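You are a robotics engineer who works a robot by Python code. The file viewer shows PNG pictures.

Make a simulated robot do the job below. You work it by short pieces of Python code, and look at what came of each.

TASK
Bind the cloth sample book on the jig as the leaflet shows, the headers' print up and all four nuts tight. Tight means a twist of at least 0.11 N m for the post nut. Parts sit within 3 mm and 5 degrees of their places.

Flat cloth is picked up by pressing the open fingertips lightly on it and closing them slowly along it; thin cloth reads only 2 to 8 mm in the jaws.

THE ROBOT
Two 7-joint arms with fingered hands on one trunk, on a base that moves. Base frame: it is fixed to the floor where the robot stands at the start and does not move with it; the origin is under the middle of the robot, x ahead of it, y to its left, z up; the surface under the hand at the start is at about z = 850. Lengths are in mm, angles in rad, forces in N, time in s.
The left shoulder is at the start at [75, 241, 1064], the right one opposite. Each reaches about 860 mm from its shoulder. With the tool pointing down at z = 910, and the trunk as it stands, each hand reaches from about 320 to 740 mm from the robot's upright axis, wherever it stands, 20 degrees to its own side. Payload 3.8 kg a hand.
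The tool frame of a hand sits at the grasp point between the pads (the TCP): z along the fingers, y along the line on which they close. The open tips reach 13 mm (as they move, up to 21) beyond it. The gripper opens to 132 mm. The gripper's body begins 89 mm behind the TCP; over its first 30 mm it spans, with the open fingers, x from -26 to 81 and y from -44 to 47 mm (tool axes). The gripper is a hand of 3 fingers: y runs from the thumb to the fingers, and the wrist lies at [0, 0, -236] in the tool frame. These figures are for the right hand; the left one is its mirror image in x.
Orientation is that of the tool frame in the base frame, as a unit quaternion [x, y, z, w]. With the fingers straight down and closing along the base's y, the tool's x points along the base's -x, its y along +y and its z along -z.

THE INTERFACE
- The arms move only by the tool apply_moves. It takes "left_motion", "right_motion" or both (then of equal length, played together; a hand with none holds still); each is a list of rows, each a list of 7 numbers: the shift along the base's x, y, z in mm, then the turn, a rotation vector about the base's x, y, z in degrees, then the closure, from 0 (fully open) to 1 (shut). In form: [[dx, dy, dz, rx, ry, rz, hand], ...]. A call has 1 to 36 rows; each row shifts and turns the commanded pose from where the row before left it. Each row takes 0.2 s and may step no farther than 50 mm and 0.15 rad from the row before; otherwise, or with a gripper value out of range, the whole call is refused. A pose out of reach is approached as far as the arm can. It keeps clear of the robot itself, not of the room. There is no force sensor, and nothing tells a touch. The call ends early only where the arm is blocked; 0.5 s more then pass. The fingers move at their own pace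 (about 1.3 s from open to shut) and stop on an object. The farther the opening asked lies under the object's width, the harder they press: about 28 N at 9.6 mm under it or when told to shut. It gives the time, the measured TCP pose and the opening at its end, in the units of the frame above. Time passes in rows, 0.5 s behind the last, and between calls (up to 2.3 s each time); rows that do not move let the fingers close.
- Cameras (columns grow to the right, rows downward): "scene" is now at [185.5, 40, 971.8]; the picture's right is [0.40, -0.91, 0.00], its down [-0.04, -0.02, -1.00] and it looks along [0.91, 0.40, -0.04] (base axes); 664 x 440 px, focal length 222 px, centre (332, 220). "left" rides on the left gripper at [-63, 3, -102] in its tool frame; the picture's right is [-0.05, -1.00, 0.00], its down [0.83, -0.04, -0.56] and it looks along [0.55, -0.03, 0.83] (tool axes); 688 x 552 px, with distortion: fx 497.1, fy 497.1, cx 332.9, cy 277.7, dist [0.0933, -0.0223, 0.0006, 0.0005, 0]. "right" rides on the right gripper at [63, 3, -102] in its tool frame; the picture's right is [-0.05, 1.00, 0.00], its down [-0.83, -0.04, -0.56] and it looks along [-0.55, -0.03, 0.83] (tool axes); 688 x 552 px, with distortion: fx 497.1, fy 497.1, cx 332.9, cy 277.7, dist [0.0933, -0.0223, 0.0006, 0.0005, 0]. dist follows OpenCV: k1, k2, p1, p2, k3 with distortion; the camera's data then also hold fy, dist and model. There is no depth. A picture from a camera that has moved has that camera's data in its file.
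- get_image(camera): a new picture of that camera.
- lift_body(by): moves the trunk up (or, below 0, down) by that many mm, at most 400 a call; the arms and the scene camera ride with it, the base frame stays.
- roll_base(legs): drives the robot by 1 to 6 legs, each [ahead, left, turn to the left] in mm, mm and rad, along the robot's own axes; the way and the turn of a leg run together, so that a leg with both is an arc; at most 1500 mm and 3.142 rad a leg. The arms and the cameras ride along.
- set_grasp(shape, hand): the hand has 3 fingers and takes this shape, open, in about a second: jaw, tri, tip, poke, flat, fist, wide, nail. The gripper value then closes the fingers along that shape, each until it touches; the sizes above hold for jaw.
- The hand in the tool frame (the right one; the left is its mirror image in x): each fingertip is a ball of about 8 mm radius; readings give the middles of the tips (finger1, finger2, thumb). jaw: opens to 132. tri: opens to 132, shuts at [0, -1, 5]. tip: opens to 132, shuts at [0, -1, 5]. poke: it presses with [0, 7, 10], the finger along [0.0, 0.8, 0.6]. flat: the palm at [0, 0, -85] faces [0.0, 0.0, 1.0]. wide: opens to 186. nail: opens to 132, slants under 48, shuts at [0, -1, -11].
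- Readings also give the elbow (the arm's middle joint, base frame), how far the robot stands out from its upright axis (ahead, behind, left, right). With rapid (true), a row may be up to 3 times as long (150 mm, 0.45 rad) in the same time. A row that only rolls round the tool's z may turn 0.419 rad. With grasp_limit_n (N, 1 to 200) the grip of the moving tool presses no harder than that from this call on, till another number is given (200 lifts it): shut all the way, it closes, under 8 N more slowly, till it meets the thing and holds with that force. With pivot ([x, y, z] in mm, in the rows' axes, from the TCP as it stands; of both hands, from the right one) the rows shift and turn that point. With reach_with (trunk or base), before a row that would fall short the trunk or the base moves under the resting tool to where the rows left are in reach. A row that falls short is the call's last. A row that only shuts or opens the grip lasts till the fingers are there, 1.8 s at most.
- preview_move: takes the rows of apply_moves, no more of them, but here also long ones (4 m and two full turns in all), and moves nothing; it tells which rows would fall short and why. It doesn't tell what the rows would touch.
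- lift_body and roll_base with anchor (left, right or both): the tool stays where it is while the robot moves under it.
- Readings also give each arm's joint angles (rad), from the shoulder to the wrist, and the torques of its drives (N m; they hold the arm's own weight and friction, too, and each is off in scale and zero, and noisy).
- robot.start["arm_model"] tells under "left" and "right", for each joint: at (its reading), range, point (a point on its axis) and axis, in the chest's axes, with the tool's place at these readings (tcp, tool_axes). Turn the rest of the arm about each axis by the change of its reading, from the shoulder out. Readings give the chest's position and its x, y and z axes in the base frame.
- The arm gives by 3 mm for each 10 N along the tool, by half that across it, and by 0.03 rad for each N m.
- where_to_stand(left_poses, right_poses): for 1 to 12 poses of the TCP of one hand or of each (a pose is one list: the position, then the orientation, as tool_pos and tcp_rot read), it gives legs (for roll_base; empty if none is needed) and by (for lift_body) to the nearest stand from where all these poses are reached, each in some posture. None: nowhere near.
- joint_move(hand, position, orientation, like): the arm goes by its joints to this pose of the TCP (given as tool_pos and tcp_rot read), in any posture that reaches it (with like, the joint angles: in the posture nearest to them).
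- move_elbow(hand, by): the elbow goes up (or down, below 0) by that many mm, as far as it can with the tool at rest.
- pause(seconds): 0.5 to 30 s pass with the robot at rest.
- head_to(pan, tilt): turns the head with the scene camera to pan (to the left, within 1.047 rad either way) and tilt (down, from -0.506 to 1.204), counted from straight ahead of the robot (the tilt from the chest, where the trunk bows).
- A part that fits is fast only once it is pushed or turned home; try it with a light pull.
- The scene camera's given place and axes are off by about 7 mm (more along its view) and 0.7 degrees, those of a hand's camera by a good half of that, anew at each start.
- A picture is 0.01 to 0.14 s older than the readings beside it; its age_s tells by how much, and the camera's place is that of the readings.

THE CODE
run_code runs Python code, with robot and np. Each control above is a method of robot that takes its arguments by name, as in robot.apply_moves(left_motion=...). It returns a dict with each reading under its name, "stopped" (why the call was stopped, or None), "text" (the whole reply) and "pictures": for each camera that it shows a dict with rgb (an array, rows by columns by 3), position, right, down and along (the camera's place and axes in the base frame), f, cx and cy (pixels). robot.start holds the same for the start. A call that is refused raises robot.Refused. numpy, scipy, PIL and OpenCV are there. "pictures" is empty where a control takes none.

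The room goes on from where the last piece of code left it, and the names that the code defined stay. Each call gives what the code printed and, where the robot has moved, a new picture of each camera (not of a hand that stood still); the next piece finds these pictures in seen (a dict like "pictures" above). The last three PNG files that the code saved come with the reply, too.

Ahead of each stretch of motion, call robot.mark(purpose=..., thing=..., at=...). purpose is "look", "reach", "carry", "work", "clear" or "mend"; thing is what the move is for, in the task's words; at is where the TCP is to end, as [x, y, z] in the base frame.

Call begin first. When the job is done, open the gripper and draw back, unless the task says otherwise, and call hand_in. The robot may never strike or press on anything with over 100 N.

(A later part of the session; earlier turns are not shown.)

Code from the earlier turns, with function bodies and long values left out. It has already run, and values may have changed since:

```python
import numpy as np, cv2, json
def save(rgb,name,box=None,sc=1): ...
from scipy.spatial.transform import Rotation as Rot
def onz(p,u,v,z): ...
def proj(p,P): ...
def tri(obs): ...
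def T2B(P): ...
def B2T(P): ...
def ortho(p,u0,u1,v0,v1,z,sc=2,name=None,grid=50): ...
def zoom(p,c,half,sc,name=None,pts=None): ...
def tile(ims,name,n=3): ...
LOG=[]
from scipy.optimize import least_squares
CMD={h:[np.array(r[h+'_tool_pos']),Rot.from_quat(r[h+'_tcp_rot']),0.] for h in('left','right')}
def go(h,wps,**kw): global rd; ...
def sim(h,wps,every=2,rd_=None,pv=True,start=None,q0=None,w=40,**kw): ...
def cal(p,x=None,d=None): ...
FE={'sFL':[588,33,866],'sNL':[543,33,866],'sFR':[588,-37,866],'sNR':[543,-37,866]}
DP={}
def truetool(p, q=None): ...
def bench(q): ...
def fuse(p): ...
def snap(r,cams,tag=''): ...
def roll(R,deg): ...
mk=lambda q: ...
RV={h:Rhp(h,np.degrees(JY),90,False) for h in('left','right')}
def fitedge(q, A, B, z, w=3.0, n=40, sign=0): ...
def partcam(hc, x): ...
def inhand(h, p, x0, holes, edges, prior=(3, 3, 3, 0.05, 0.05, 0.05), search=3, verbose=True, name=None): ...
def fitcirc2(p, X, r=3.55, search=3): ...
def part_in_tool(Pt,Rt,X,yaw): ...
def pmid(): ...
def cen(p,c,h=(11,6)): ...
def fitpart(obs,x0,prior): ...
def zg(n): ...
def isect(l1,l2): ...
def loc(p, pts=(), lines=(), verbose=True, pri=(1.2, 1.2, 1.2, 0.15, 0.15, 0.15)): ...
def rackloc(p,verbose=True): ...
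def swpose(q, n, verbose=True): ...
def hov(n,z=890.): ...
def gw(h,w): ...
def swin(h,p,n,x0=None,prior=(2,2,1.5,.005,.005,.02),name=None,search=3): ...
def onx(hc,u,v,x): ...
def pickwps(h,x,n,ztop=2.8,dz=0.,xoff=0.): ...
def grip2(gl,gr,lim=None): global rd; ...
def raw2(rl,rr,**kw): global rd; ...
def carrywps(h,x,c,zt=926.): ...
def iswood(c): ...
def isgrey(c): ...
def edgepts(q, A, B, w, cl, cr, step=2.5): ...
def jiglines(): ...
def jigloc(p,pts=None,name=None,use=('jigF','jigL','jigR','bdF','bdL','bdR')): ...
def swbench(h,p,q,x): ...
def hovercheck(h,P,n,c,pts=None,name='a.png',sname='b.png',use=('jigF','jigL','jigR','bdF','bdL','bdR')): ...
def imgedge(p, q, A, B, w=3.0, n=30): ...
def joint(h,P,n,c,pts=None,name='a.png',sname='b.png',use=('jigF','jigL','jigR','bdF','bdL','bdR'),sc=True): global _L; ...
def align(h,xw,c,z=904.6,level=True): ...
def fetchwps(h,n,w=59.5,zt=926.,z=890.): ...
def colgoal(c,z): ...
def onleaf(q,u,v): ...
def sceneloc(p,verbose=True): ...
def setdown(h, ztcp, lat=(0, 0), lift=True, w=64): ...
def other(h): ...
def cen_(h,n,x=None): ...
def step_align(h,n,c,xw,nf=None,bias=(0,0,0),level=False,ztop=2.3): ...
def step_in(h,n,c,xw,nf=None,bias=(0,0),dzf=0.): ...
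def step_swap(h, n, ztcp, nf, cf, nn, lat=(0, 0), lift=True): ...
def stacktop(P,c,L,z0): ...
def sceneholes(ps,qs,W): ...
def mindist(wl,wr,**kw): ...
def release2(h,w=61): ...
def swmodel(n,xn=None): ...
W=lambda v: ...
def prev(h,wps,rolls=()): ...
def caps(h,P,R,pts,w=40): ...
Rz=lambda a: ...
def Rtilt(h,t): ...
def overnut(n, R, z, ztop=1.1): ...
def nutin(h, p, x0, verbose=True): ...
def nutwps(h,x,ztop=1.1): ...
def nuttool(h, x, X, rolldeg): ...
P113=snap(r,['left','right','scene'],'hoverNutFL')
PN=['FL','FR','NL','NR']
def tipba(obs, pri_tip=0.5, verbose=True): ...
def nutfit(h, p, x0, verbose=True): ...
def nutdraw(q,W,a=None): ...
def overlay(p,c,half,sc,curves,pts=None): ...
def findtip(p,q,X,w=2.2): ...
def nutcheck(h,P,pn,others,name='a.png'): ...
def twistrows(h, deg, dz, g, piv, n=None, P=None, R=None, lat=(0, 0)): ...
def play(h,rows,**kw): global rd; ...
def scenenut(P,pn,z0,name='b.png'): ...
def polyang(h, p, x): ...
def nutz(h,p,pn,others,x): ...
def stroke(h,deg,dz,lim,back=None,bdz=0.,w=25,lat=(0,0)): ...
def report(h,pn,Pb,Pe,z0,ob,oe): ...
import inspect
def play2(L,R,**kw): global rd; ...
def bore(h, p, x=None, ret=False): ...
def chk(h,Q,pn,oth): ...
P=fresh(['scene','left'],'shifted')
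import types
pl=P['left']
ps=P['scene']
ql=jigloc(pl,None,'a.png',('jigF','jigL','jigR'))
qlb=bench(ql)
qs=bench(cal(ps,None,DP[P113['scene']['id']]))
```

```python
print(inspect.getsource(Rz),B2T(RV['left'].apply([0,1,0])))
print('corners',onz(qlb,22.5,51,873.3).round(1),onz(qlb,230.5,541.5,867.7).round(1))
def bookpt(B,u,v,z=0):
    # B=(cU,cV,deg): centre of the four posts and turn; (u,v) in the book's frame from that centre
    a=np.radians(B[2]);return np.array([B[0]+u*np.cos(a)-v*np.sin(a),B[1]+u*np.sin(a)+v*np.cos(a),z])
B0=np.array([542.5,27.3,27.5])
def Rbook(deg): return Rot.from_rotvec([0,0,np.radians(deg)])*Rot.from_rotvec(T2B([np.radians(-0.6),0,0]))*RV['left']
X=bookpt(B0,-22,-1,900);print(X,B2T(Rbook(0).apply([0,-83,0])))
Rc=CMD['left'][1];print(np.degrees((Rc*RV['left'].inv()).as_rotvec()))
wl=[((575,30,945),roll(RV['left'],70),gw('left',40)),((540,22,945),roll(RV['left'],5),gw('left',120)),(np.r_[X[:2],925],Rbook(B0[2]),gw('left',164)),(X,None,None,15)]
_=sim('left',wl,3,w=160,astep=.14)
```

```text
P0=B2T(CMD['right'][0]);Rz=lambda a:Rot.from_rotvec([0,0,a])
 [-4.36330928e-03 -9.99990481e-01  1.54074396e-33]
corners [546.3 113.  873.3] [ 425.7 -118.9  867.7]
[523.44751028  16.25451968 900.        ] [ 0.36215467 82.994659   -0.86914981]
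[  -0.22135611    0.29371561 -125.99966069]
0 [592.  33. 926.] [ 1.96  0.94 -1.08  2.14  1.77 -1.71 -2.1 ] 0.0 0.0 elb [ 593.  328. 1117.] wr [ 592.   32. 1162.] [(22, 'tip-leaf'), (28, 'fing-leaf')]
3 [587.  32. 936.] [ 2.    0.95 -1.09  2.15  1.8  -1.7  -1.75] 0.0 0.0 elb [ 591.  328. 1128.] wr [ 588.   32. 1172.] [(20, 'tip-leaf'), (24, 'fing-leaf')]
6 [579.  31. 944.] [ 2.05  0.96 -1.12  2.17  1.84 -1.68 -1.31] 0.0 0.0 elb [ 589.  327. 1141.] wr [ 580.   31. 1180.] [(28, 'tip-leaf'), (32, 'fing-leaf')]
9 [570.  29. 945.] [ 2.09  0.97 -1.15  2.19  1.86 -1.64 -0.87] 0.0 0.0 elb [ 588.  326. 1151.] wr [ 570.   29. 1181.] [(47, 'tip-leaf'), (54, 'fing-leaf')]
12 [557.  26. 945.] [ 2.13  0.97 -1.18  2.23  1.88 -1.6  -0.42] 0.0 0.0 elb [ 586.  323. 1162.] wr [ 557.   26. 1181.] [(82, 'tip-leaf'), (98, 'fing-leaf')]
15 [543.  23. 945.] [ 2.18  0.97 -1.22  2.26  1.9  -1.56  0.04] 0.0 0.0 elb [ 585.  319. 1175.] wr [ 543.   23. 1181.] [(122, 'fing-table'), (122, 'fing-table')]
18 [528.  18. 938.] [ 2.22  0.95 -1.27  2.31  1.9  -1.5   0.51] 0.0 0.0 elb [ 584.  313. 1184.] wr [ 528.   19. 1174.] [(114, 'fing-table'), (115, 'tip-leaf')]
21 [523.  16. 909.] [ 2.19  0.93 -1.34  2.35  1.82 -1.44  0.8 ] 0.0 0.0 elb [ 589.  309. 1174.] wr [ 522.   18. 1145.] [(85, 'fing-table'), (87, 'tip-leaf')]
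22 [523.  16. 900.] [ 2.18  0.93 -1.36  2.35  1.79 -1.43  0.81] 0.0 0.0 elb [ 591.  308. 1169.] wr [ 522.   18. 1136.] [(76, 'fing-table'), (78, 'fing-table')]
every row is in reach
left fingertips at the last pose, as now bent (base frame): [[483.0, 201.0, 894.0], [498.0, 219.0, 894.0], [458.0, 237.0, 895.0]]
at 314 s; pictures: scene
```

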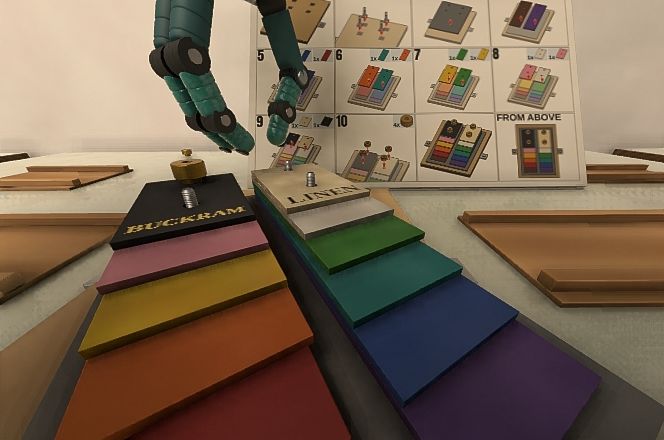

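```python
B0=np.array([542.3,27.4,27.6]);X=bookpt(B0,-22,-1,897)
wl=[((575,30,945),roll(RV['left'],70),gw('left',40)),((540,22,945),roll(RV['left'],5),gw('left',120)),(np.r_[X[:2],925],Rbook(B0[2]),gw('left',162)),(X,None,None,15)]
robot.mark(purpose='mend',thing='the sample book: take the grey board by its side edges',at=[float(v) for v in T2B(np.r_[X[:2],874])])
r=go('left',wl,astep=.14);print(r['left_fingertips'])
P=snap(r,['left','scene'],'overBook');save(P['scene']['rgb'],'b.png',sc=1.5)
ql=jigloc(P['left'],None,'a.png',('jigF','jigL','jigR'));print(B2T(truetool(P['left'],ql)[0]))
```

```text
left at [525.6  16.2 896.7] err [ 2.3 -0.1 -0.3] [-0.15  0.02 -0.42] w 162.3 q [2.169, 0.929, -1.353, 2.351, 1.784, -1.435, 0.798] t 318.9
[[-11.7, 89.1, -3.8], [11.8, 89.3, -4.0], [0.3, -89.9, -5.8]]
loc left 0 pts 2 lines d [-0.44 -0.41  0.18 -0.03 -0.01 -0.08] res [-0.   0.   0.3 -0.4]
[('jigF', 31), ('jigL', 16)]
[525.1390273   15.75553306 896.91283269]
at 319 s; pictures: scene, left, b.png, a.png
```

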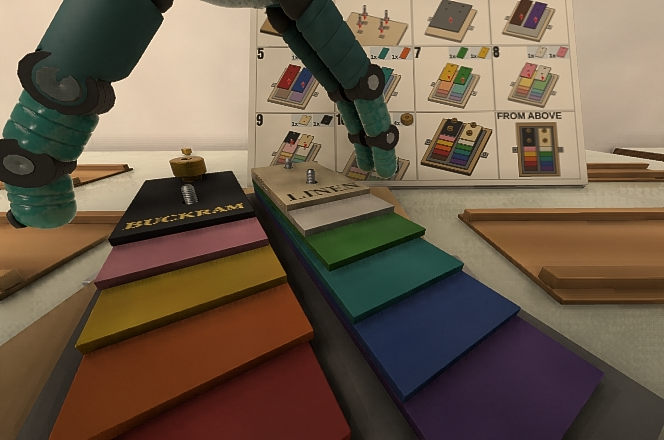

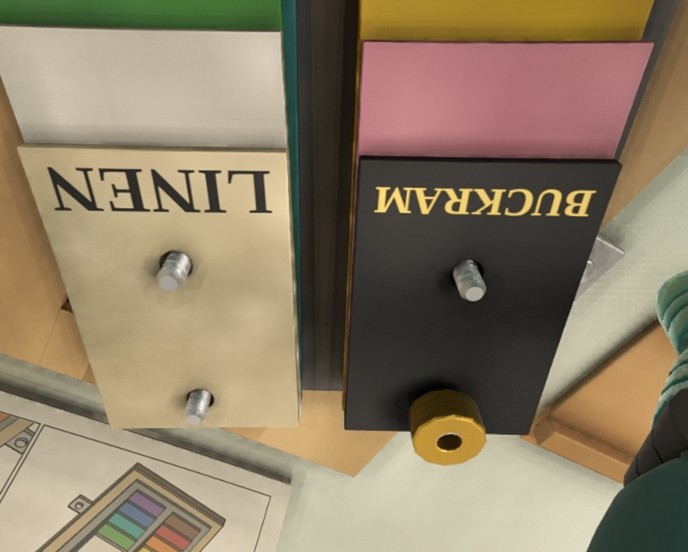

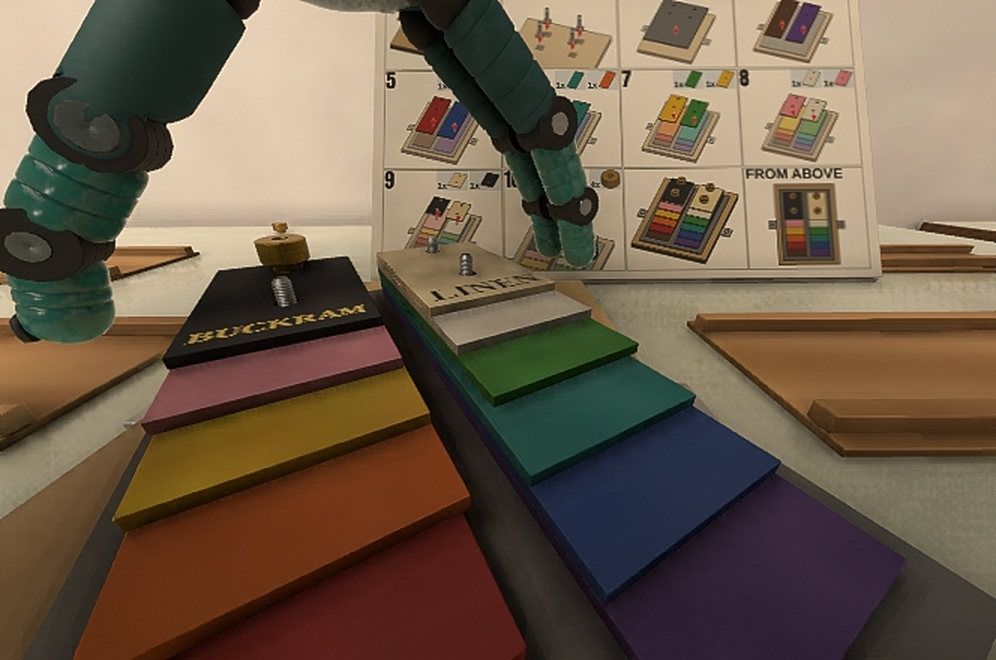

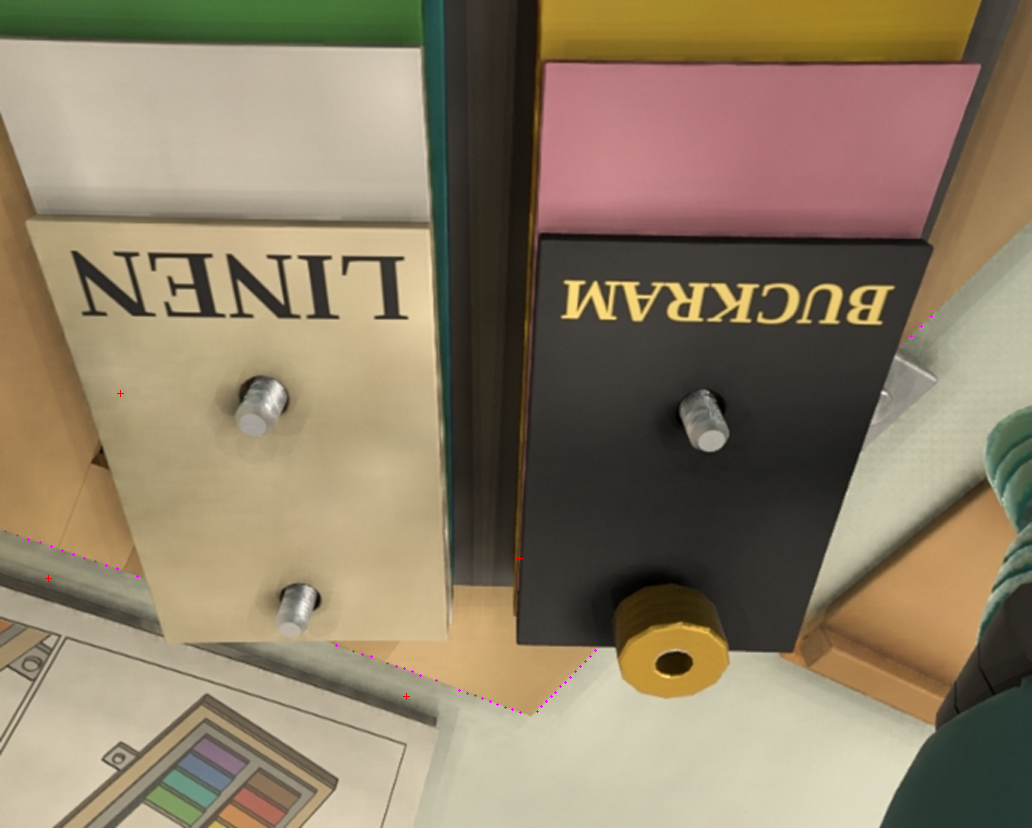

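```python
qlb=bench(ql);pl=P['left']
def tips4(p,q,guess,z):
    o={}
    for k,uv in guess.items():
        X=onz(bench(q),*uv,z[k]);f=findtip(p,q,X) if k!='FL' else None
        o[k]=onz(bench(q),*(f[0] if f else uv),z[k]);print(k,o[k].round(2),f)
    return o
def fitbook(o):
    S=np.array([FE['s'+k][:2] for k in o]);Tt=np.array([o[k][:2] for k in o]);c=np.mean([FE['s'+k][:2] for k in PN],0)
    f=lambda B:np.concatenate([bookpt(B,*(s-c))[:2]-t for s,t in zip(S,Tt)]);r=least_squares(f,[c[0],c[1],10]);print('book',r.x.round(2),'target',c.round(2),'res',r.fun.round(1));return r.x
o=tips4(pl,ql,dict(FR=(194.5,420),NR=(168,283),NL=(474,294),FL=(449,442)),dict(FR=904.3,NR=904.3,NL=904.3,FL=910.4));B1=fitbook(o)
print('board far edge',[onz(qlb,*uv,872.6).round(1) for uv in((304,390),(340,391))],'left edge',[onz(qlb,*uv,z).round(1) for uv,z in(((686,0),869.8),((620,158),871))])
ortho(ql,440,660,-110,130,871,4,'a.png',grid=20)
```

```text
FR [579.24   6.43 904.3 ] (array([192.64657737, 419.61492934]), np.float32(2.5733693))
NR [539.12 -15.33 904.3 ] (array([168., 283.]), np.float32(2.9226217))
NL [506.5   46.75 904.3 ] (array([473.93226357, 293.51696036]), np.float32(5.3277597))
FL [545.62  67.69 910.4 ] None
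book [542.62  26.39  28.42] target [568.65   0.76] res [-0.2 -0.2  0.2  0.2 -0.3 -0.2  0.3  0.2]
board far edge [array([583.9,  42. , 872.6]), array([577.9,  53.3, 872.6])] left edge [array([437.4,  57.9, 869.8]), array([468.8,  73. , 871. ])]
at 319 s; pictures: a.png
```

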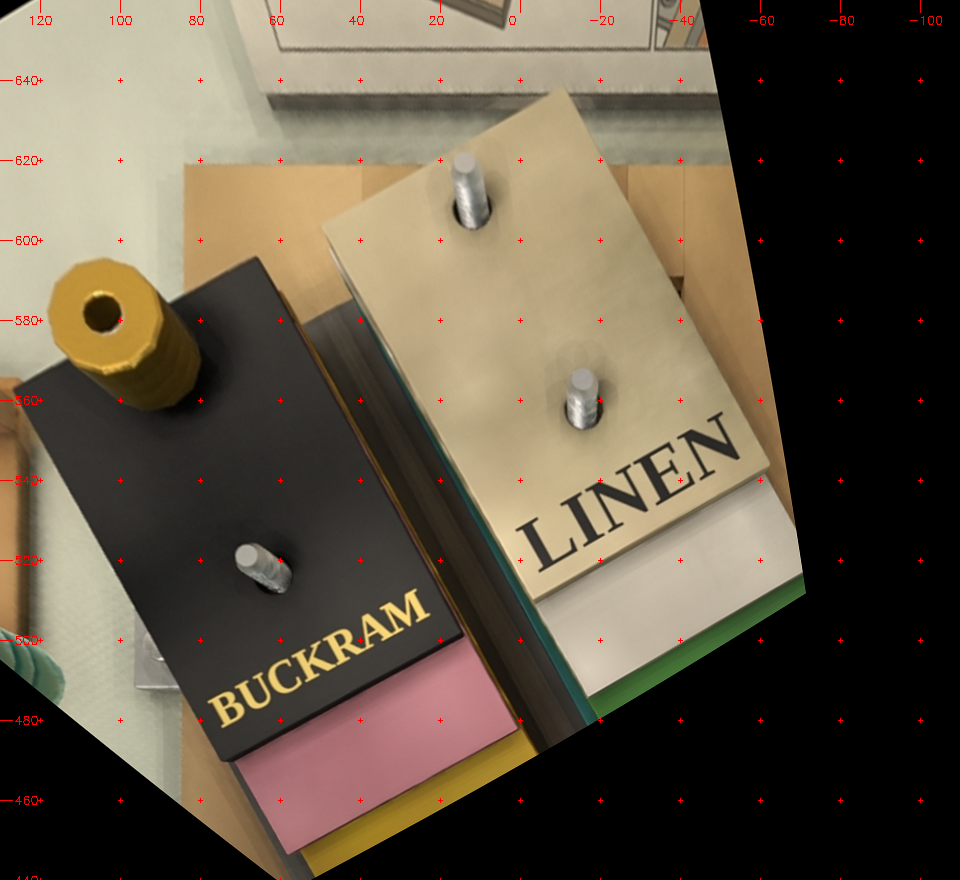

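```python
X=B2T(CMD['left'][0])
r=go('left',[(np.r_[X[0]-0.5,X[1]+0.6,873.8],None,gw('left',159),10)]);print(r['left_fingertips'],r['left_joint torques'])
P0=snap(r,['left','scene'],'atBook')
r=play('left',[[0,0,0,0,0,0,gw('left',135)]],grasp_limit_n=6)
P=snap(r,['left','scene'],'gripBook');tile([P0['scene']['rgb'],P['scene']['rgb']],'a.png',2)
```

```text
left at [524.4  17.9 872.6] err [ 1.7  1.  -1.2] [-0.04  0.14 -0.42] w 157.4 q [2.124, 0.915, -1.391, 2.365, 1.709, -1.414, 0.815] t 320.0
[[-12.0, 87.7, -2.7], [11.5, 88.5, -3.2], [0.2, -88.6, -4.7]] [12.01, 2.18, 3.92, -0.47, -0.14, 0.1, 0.07]
left at [524.   18.1 873.1] err [ 1.2  1.2 -0.7] [-0.15  0.02 -0.42] w 147.6 q [2.124, 0.915, -1.389, 2.367, 1.71, -1.414, 0.817] t 321.1
   tips [[-12.3, 80.8, 0.9], [11.5, 81.4, 0.7], [-0.5, -82.1, -0.3]] tq [12.73, 2.3, 4.17, -0.86, -0.09, 0.06, -0.05]
at 321 s; pictures: scene, left, a.png
```

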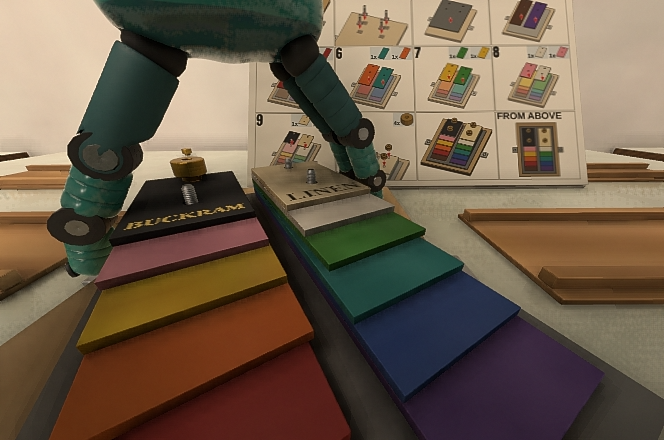

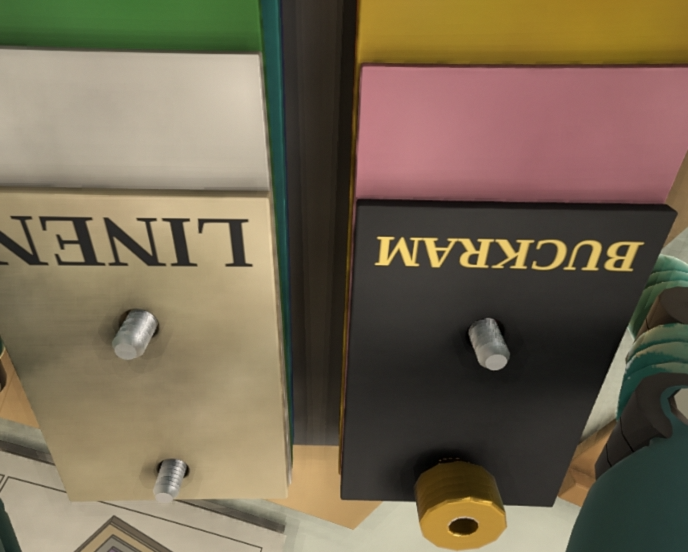

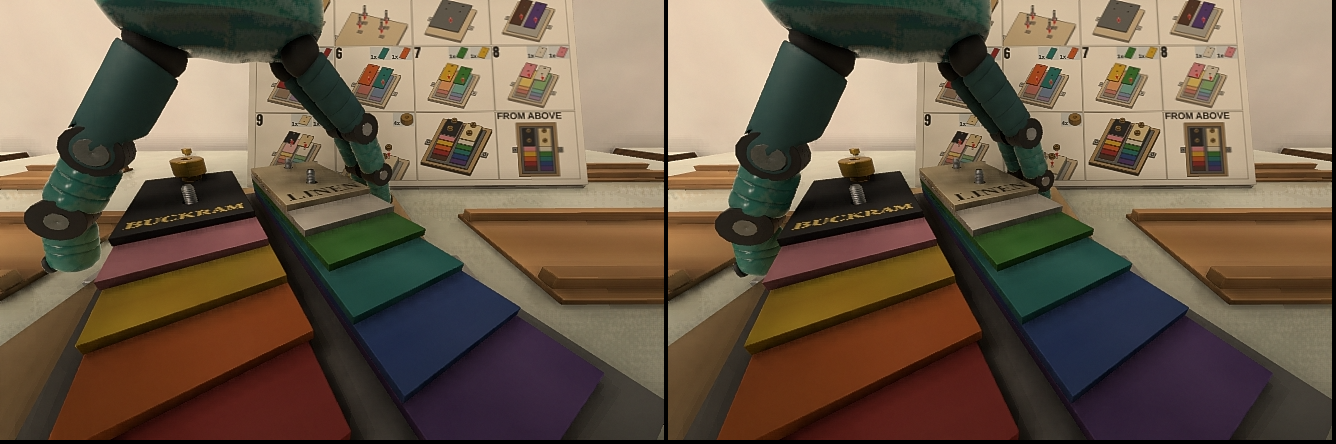

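```python
def bookrows(Ba,Bs,g,dz=None):
    # rows that take the held book from pose Ba through the poses Bs
    P,R,_=CMD['left'];Pb=B2T(P);a=np.radians(Ba[2]);d=Pb[:2]-Ba[:2];u,v=d[0]*np.cos(a)+d[1]*np.sin(a),-d[0]*np.sin(a)+d[1]*np.cos(a)
    rows=[];last=np.array(Ba,float);dz=np.zeros(len(Bs)) if dz is None else dz
    for B,z in zip(Bs,dz):
        rows.append(list(map(float,np.r_[T2B(bookpt(B,u,v,z)-bookpt(last,u,v)),0,0,B[2]-last[2],g])));last=np.array(B,float)
    return rows
BT=np.r_[np.mean([FE['s'+k][:2] for k in PN],0),0.]
Ba=np.array([542.6,26.4,28.2]);Bb=BT+[-3,3,0.3];w=np.ones(11);w[0]=w[-1]=.4;t=np.cumsum(w)/w.sum()
rows=bookrows(Ba,[Ba+(Bb-Ba)*a for a in t],CMD['left'][2])
robot.mark(purpose='mend',thing='the sample book: slide it back to the pockets of the jig',at=[float(v) for v in CMD['left'][0]+np.sum([w[:3] for w in rows],0)])
r=play('left',rows)
P=snap(r,['left','scene'],'slid');save(P['scene']['rgb'],'b.png',sc=2);save(P['left']['rgb'],'a.png',sc=1.5)
```

```text
left at [544.6   4.1 873.5] err [ 1.  -0.5 -0.3] [-0.05  0.25 -0.1 ] w 145.9 q [2.086, 0.88, -1.379, 2.272, 1.696, -1.433, 0.271] t 323.6
   tips [[-12.3, 80.8, 0.9], [11.5, 81.4, 0.7], [-0.5, -82.1, -0.3]] tq [11.87, 2.97, 3.75, -1.12, -0.36, 0.1, -0.06]
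at 324 s; pictures: scene, left, b.png, a.png
```

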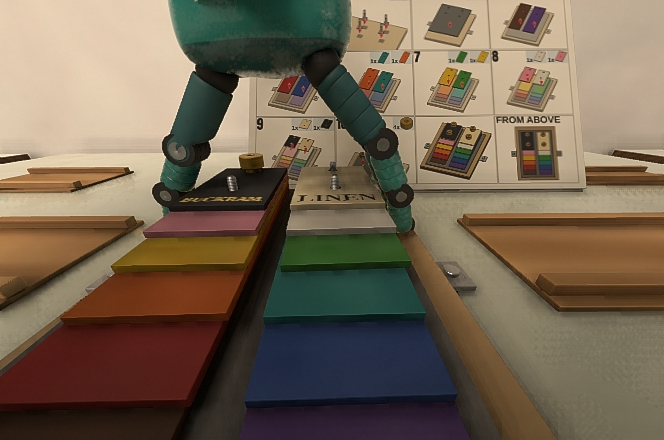

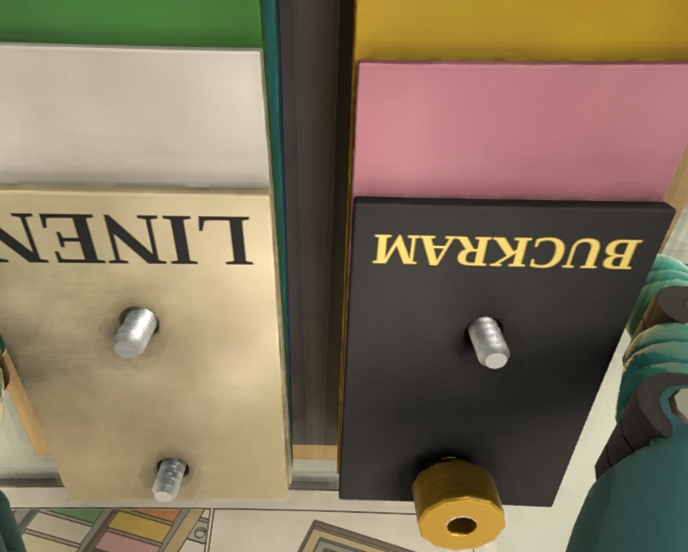

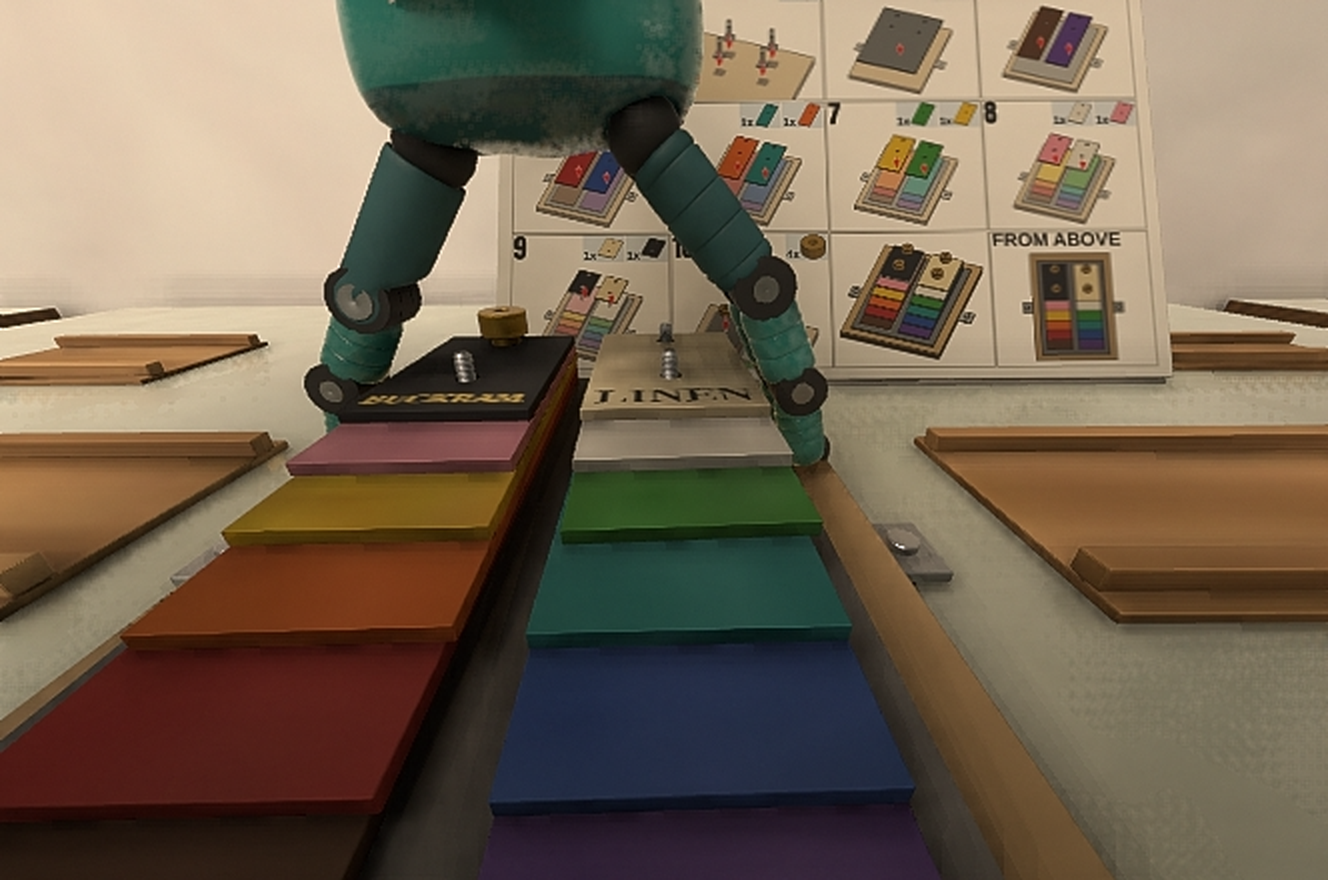

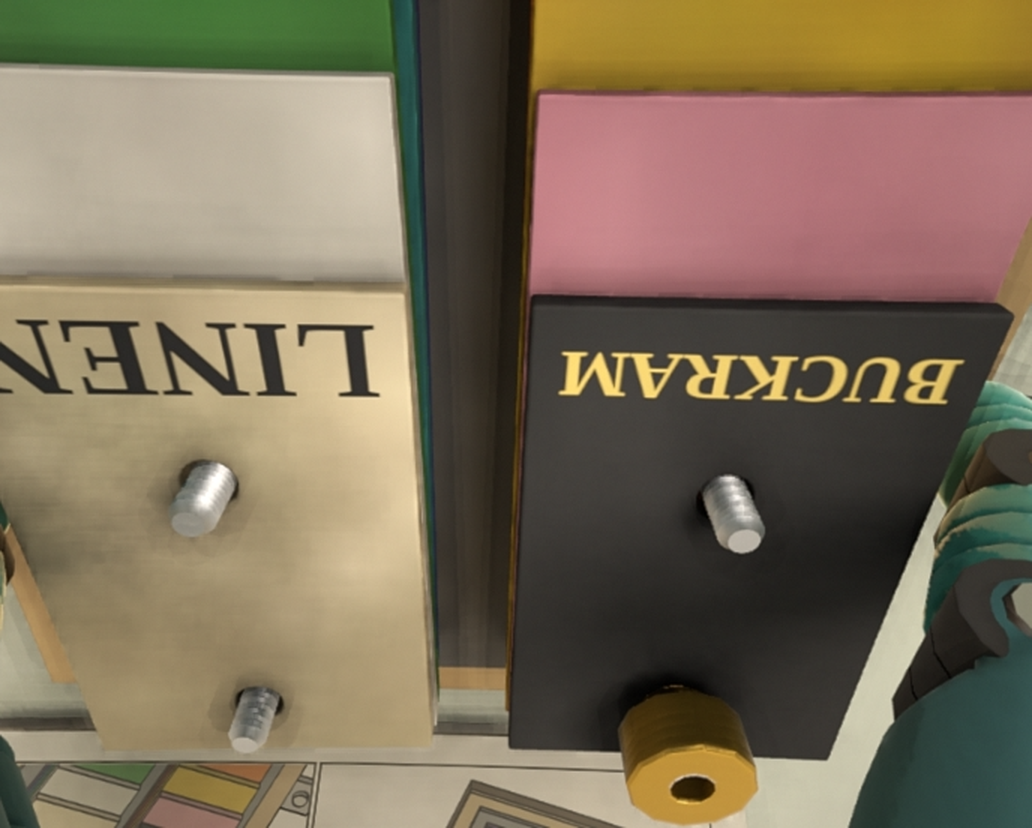

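```python
pl=P['left'];ps=P['scene']
ql=jigloc(pl,None,'a.png',('jigF','jigL','jigR'));qlb=bench(ql);print(B2T(truetool(pl,ql)[0]))
GU=dict(FR=(164,497),NR=(124,349),NL=(496,360),FL=(462,526))
o=tips4(pl,ql,GU,dict(FR=904.3,NR=904.3,NL=904.3,FL=910.4));B1=fitbook(o)
print('board far edge',[onz(qlb,*uv,872.6).round(1) for uv in((295,444.5),(335,444.8))])
ortho(ql,480,670,-110,110,863.7,4,'b.png',grid=20)
qs=bench(cal(ps,None,DP[P113['scene']['id']]))
tile([zoom(ps,proj(qs,np.r_[o[k][:2],900])[0],14,12,pts=[proj(qs,o[k])[0],proj(qs,FE['pt'+k])[0]]) for k in PN],'c.png',4)
```

```text
loc left 0 pts 2 lines d [ 0.04 -0.04  0.04  0.    0.    0.  ] res [-0.  0. -0. -0.]
[('jigF', 7), ('jigR', 9)]
[544.58859748   4.61210652 873.87909056]
FR [587.7  -29.92 904.3 ] (array([162.58681305, 496.46969947]), np.float32(3.3954477))
NR [542.06 -30.64 904.3 ] (array([125.65504812, 349.04062119]), np.float32(2.1975253))
NL [541.73  39.32 904.3 ] (array([495.88572297, 360.39091272]), np.float32(6.2697625))
FL [586.03  39.3  910.4 ] None
book [564.38   4.52   0.88] target [568.65   0.76] res [-0.3 -0.3  0.2 -0.1 -0.3 -0.1  0.5  0.5]
board far edge [array([608.8,  -1.1, 872.6]), array([608.3,  11.6, 872.6])]
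at 324 s; pictures: a.png, b.png, c.png
```

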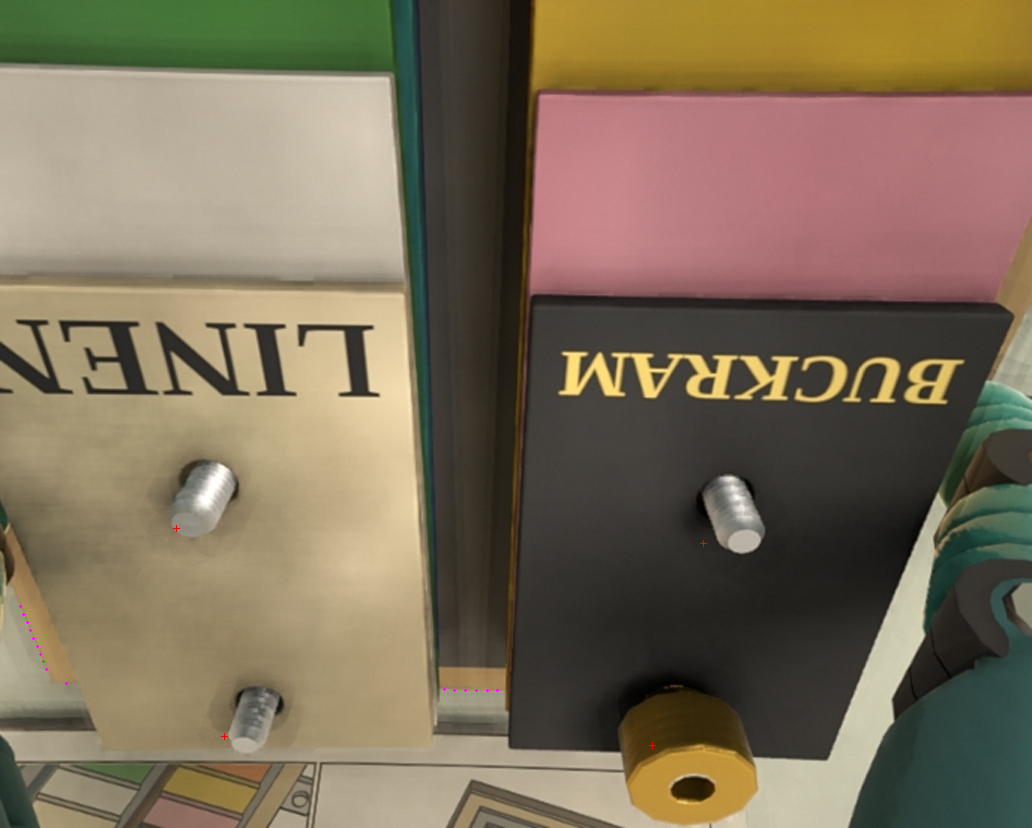

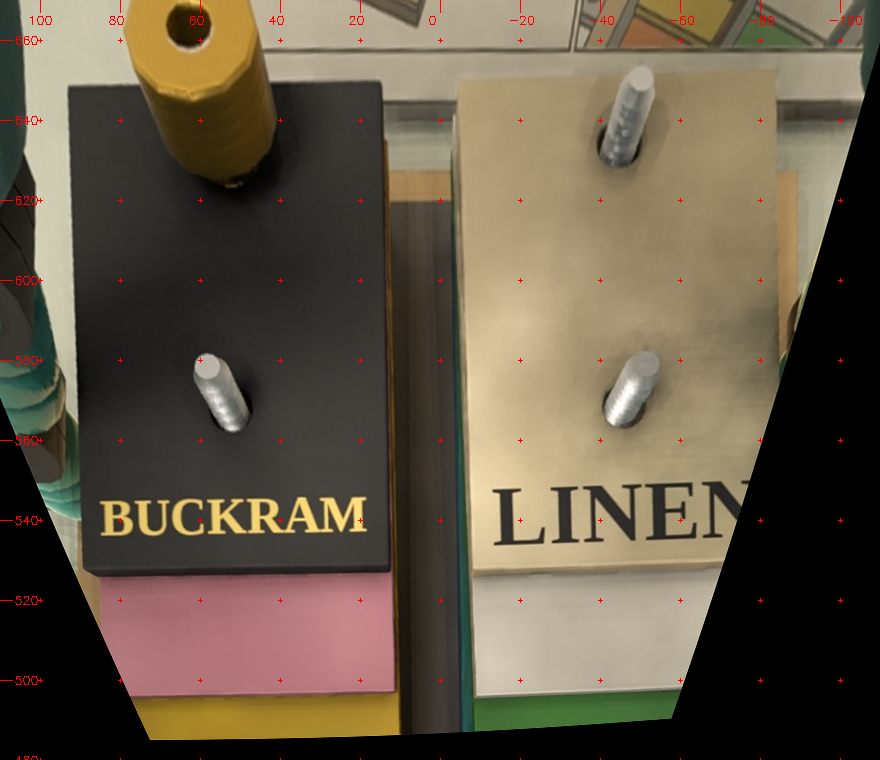

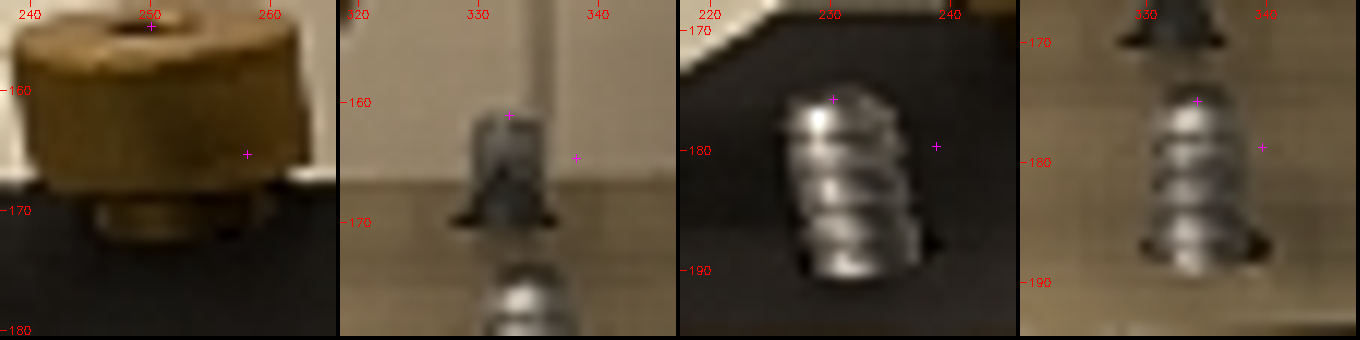

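```python
Ba=np.array([565.0,4.5,0.8]);Bb=BT+[0.3,-0.3,0];t=np.linspace(0,1,5)[1:]
r=play('left',bookrows(Ba,[Ba+(Bb-Ba)*a for a in t],CMD['left'][2]));Bc=Bb.copy()
def lookbook(r,tag):
    P=snap(r,['left','scene'],tag);pl,ps=P['left'],P['scene']
    ql=jigloc(pl,None,None,('jigF','jigL','jigR'));print('TCP',B2T(truetool(pl,ql)[0]).round(2))
    qs=bench(cal(ps,None,DP[P113['scene']['id']]))
    tile([zoom(ps,proj(qs,FE['pt'+k]-[0,0,1])[0],16,10,pts=[proj(qs,FE['pt'+k]+[0,0,4])[0],proj(qs,FE['pt'+k])[0]]) for k in PN]+[zoom(pl,np.array(GU[k])-[0,10],32,5) for k in PN],'a.png',4)
    print('board far edge',end=' ');im=pl['rgb'][400:470,305:325].astype(float).mean(1);v=400+np.diff(im[:,0]).argmax()+.5;print(v,onz(bench(ql),315,v,872.6).round(1))
    return P,ql
P,ql=lookbook(r,'in1')
```

```text
left at [549.2   1.6 874.6] err [1.6 0.7 0.8] [-0.05  0.25 -0.46] w 146.3 q [2.086, 0.869, -1.379, 2.253, 1.696, -1.436, 0.239] t 324.7
   tips [[-11.9, 81.0, 2.5], [12.7, 79.6, 0.9], [0.0, -83.1, 0.1]] tq [12.47, 2.89, 4.28, -1.61, -0.55, 0.12, -0.07]
loc left 0 pts 3 lines d [ 0.13 -0.82  0.66  0.04  0.01  0.  ] res [-0. -0. -0. -0. -0. -0.]
[('jigF', 5), ('jigL', 16), ('jigR', 13)]
TCP [548.2    1.09 873.7 ]
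board far edge 444.5 [6.118e+02 3.000e-01 8.726e+02]
at 325 s; pictures: scene, left, a.png
```

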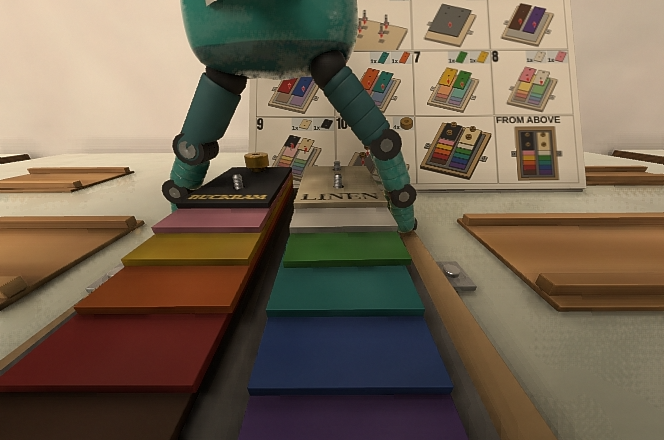

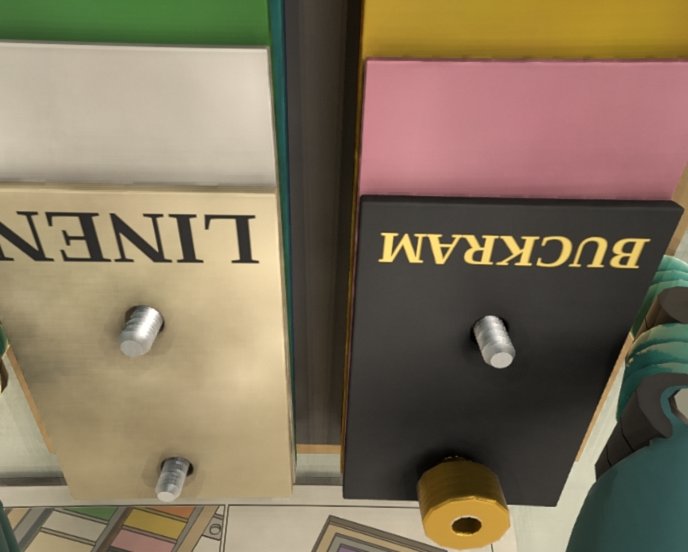

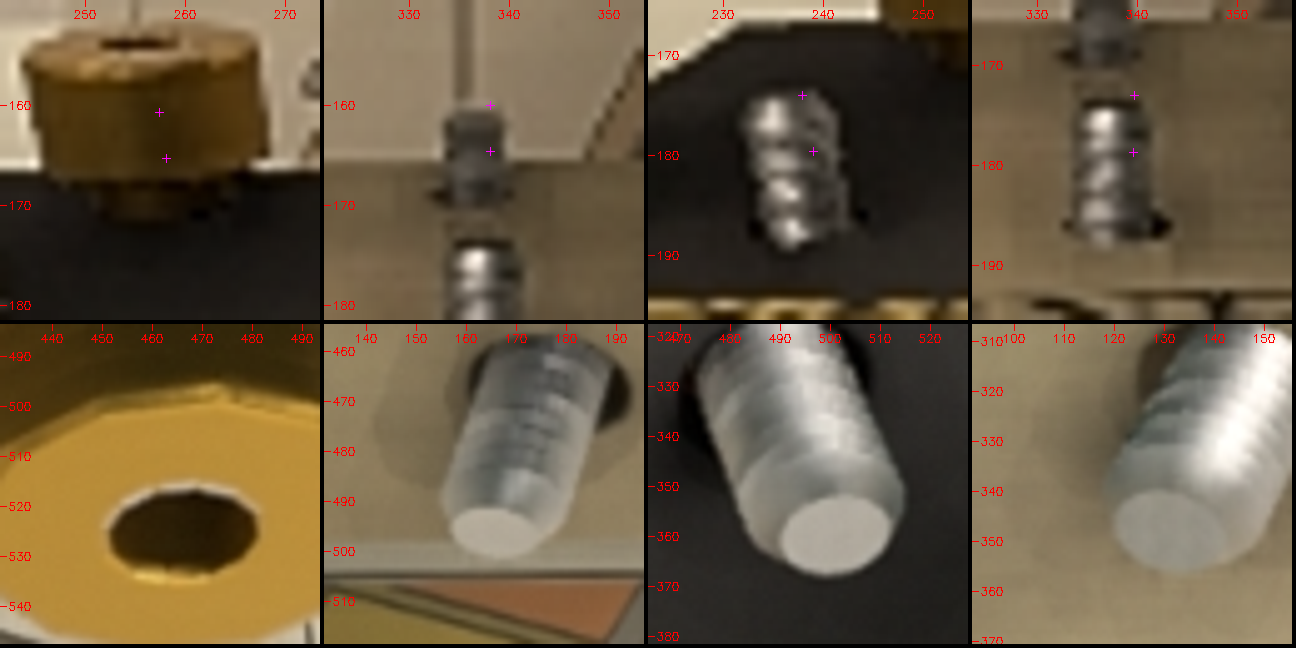

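```python
GU=dict(FR=(166,496),NR=(131.5,348),NL=(501,359.5),FL=(466,525))
o=tips4(P['left'],ql,GU,dict(FR=904.3,NR=904.3,NL=904.3,FL=910.4));B1=fitbook(o)
for k in PN: print(k,'tip - pocket',(o[k]-FE['s'+k])[:2].round(2),'orig tip - pocket',(FE['pt'+k]-FE['s'+k])[:2].round(2))
```

```text
FR [590.09 -33.55 904.3 ] (array([165.62906183, 496.26423666]), np.float32(3.3693125))
NR [544.58 -33.01 904.3 ] (array([131.05490177, 348.4014916 ]), np.float32(2.6511664))
NL [545.84  36.66 904.3 ] (array([500.89424636, 359.89331718]), np.float32(5.850227))
FL [589.67  35.56 910.4 ] None
book [ 5.6754e+02  1.4200e+00 -3.9000e-01] target [568.65   0.76] res [-0.3 -0.3  0.1 -0.3 -0.5 -0.   0.8  0.6]
FL tip - pocket [-1.64 -0.14] orig tip - pocket [-0.53 -0.18]
FR tip - pocket [-1.01  0.76] orig tip - pocket [ 0.17 -0.52]
NL tip - pocket [-0.36  0.85] orig tip - pocket [-0.42 -0.03]
NR tip - pocket [-1.43  1.16] orig tip - pocket [ 0.37 -0.31]
at 325 s; pictures: none, as the robot has not moved
```

```python
def nudge(ds,tag,dz=None):
    global Bc,P,ql
    Bs=[Bc+d for d in np.cumsum(np.array(ds,float),0)];r=play('left',bookrows(Bc,Bs,CMD['left'][2],dz));Bc=Bs[-1];P,ql=lookbook(r,tag);print('Bc-BT',(Bc-BT).round(2))
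nudge([[.4,-.5,0.05]]*3,'in2')
o=tips4(P['left'],ql,GU,dict(FR=904.3,NR=904.3,NL=904.3,FL=910.4))
for k in PN: print(k,'tip - pocket',(o[k]-FE['s'+k])[:2].round(2))
```

```text
left at [550.2   0.9 873.5] err [ 1.4  1.5 -0.3] [ 0.06  0.22 -0.5 ] w 149.3 q [2.084, 0.866, -1.379, 2.248, 1.696, -1.438, 0.237] t 325.9
   tips [[-12.3, 80.9, 1.0], [12.1, 80.7, 0.6], [0.1, -82.7, -1.2]] tq [13.74, 2.1, 4.73, -1.45, -0.46, 0.49, 0.07]
loc left 0 pts 3 lines d [ 0.04 -0.64  0.42  0.03  0.    0.  ] res [-0.1  0.1 -0.  -0.  -0.  -0. ]
[('jigF', 6), ('jigL', 17), ('jigR', 13)]
TCP [5.4943e+02 3.4000e-01 8.7316e+02]
board far edge 445.5 [ 6.128e+02 -4.000e-01  8.726e+02]
Bc-BT [ 1.5  -1.8   0.15]
FR [590.6  -33.82 904.3 ] (array([166.63041327, 496.78897179]), np.float32(3.7038844))
NR [545.6  -33.71 904.3 ] (array([130.25970104, 349.62386647]), np.float32(2.4543111))
NL [546.95  35.94 904.3 ] (array([502.18876881, 361.12449137]), np.float32(6.0841603))
FL [590.09  34.51 910.4 ] None
FL tip - pocket [-1.22 -1.19]
FR tip - pocket [-0.5   0.49]
NL tip - pocket [0.75 0.13]
NR tip - pocket [-0.4   0.46]
at 326 s; pictures: scene, left, a.png
```

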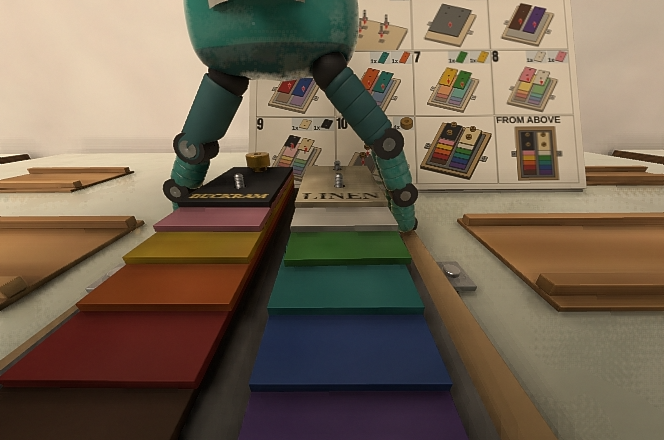

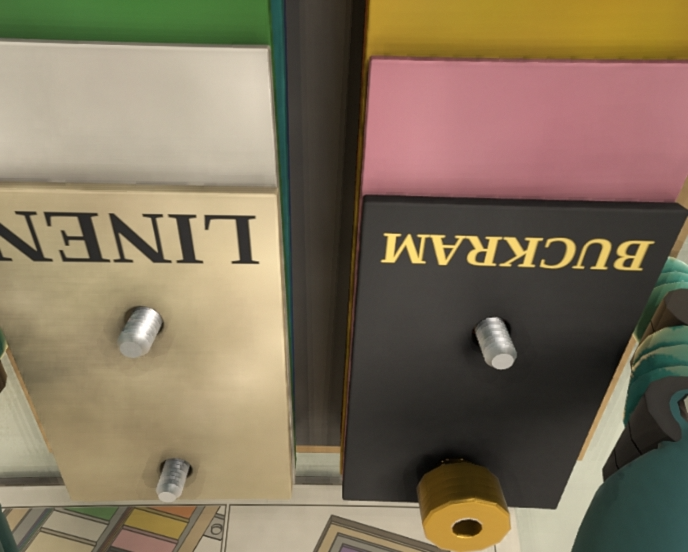

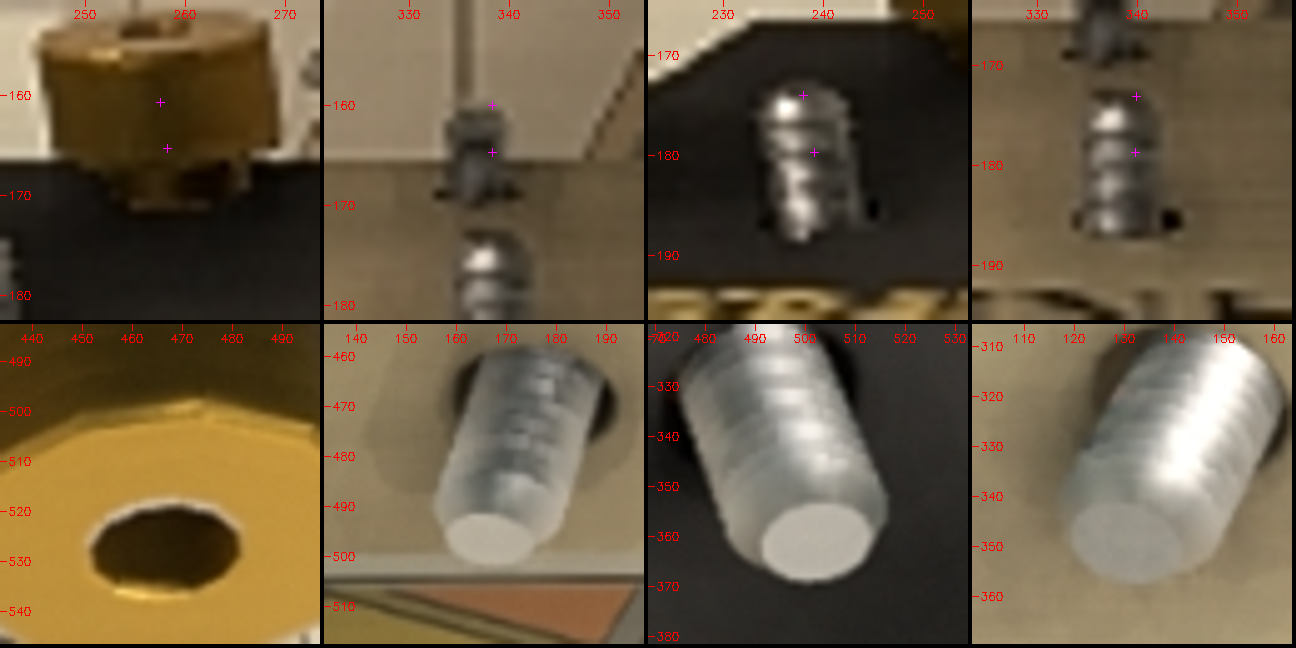

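```python
c=np.array([0.1,-0.6]);an=np.radians(np.arange(-90,-90-451,-45));rr=np.r_[np.full(len(an)-2,1.4),1.0,0.4]
pts=np.r_[[[0,0]],c+np.c_[rr*np.cos(an),rr*np.sin(an)]]
nudge(np.c_[np.diff(pts,axis=0),np.zeros(len(an))],'in3')
o=tips4(P['left'],ql,GU,dict(FR=904.3,NR=904.3,NL=904.3,FL=910.4))
for k in PN: print(k,'tip - pocket',(o[k]-FE['s'+k])[:2].round(2))
```

```text
left at [550.8  -0.9 873.1] err [ 2.3  0.3 -0.7] [-0.02  0.36 -0.28] w 147.7 q [2.084, 0.859, -1.377, 2.239, 1.696, -1.442, 0.243] t 328.6
   tips [[-11.9, 81.7, 0.8], [12.1, 80.7, 0.6], [0.2, -81.4, -0.3]] tq [12.67, 3.07, 3.92, -0.85, -0.05, 0.43, 0.0]
loc left 0 pts 3 lines d [-0.16  0.25  1.23 -0.   -0.01  0.01] res [ 0.1  0.1 -0.1 -0.1 -0.1 -0.1]
[('jigF', 6), ('jigL', 10), ('jigR', 7)]
TCP [551.4   -1.39 873.22]
board far edge 444.5 [614.4  -1.8 872.6]
Bc-BT [ 1.2  -2.4   0.15]
FR [590.81 -34.21 904.3 ] (array([170.68241504, 491.45561906]), np.float32(3.8265417))
NR [546.95 -35.3  904.3 ] (array([130.52740746, 346.35276135]), np.float32(2.6137779))
NL [548.11  34.91 904.3 ] (array([506.71959342, 358.47029421]), np.float32(5.6201873))
FL [592.06  33.   910.4 ] None
FL tip - pocket [ 0.75 -2.69]
FR tip - pocket [-0.3  0.1]
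NL tip - pocket [ 1.91 -0.9 ]
NR tip - pocket [ 0.94 -1.14]
at 329 s; pictures: scene, a.png
```

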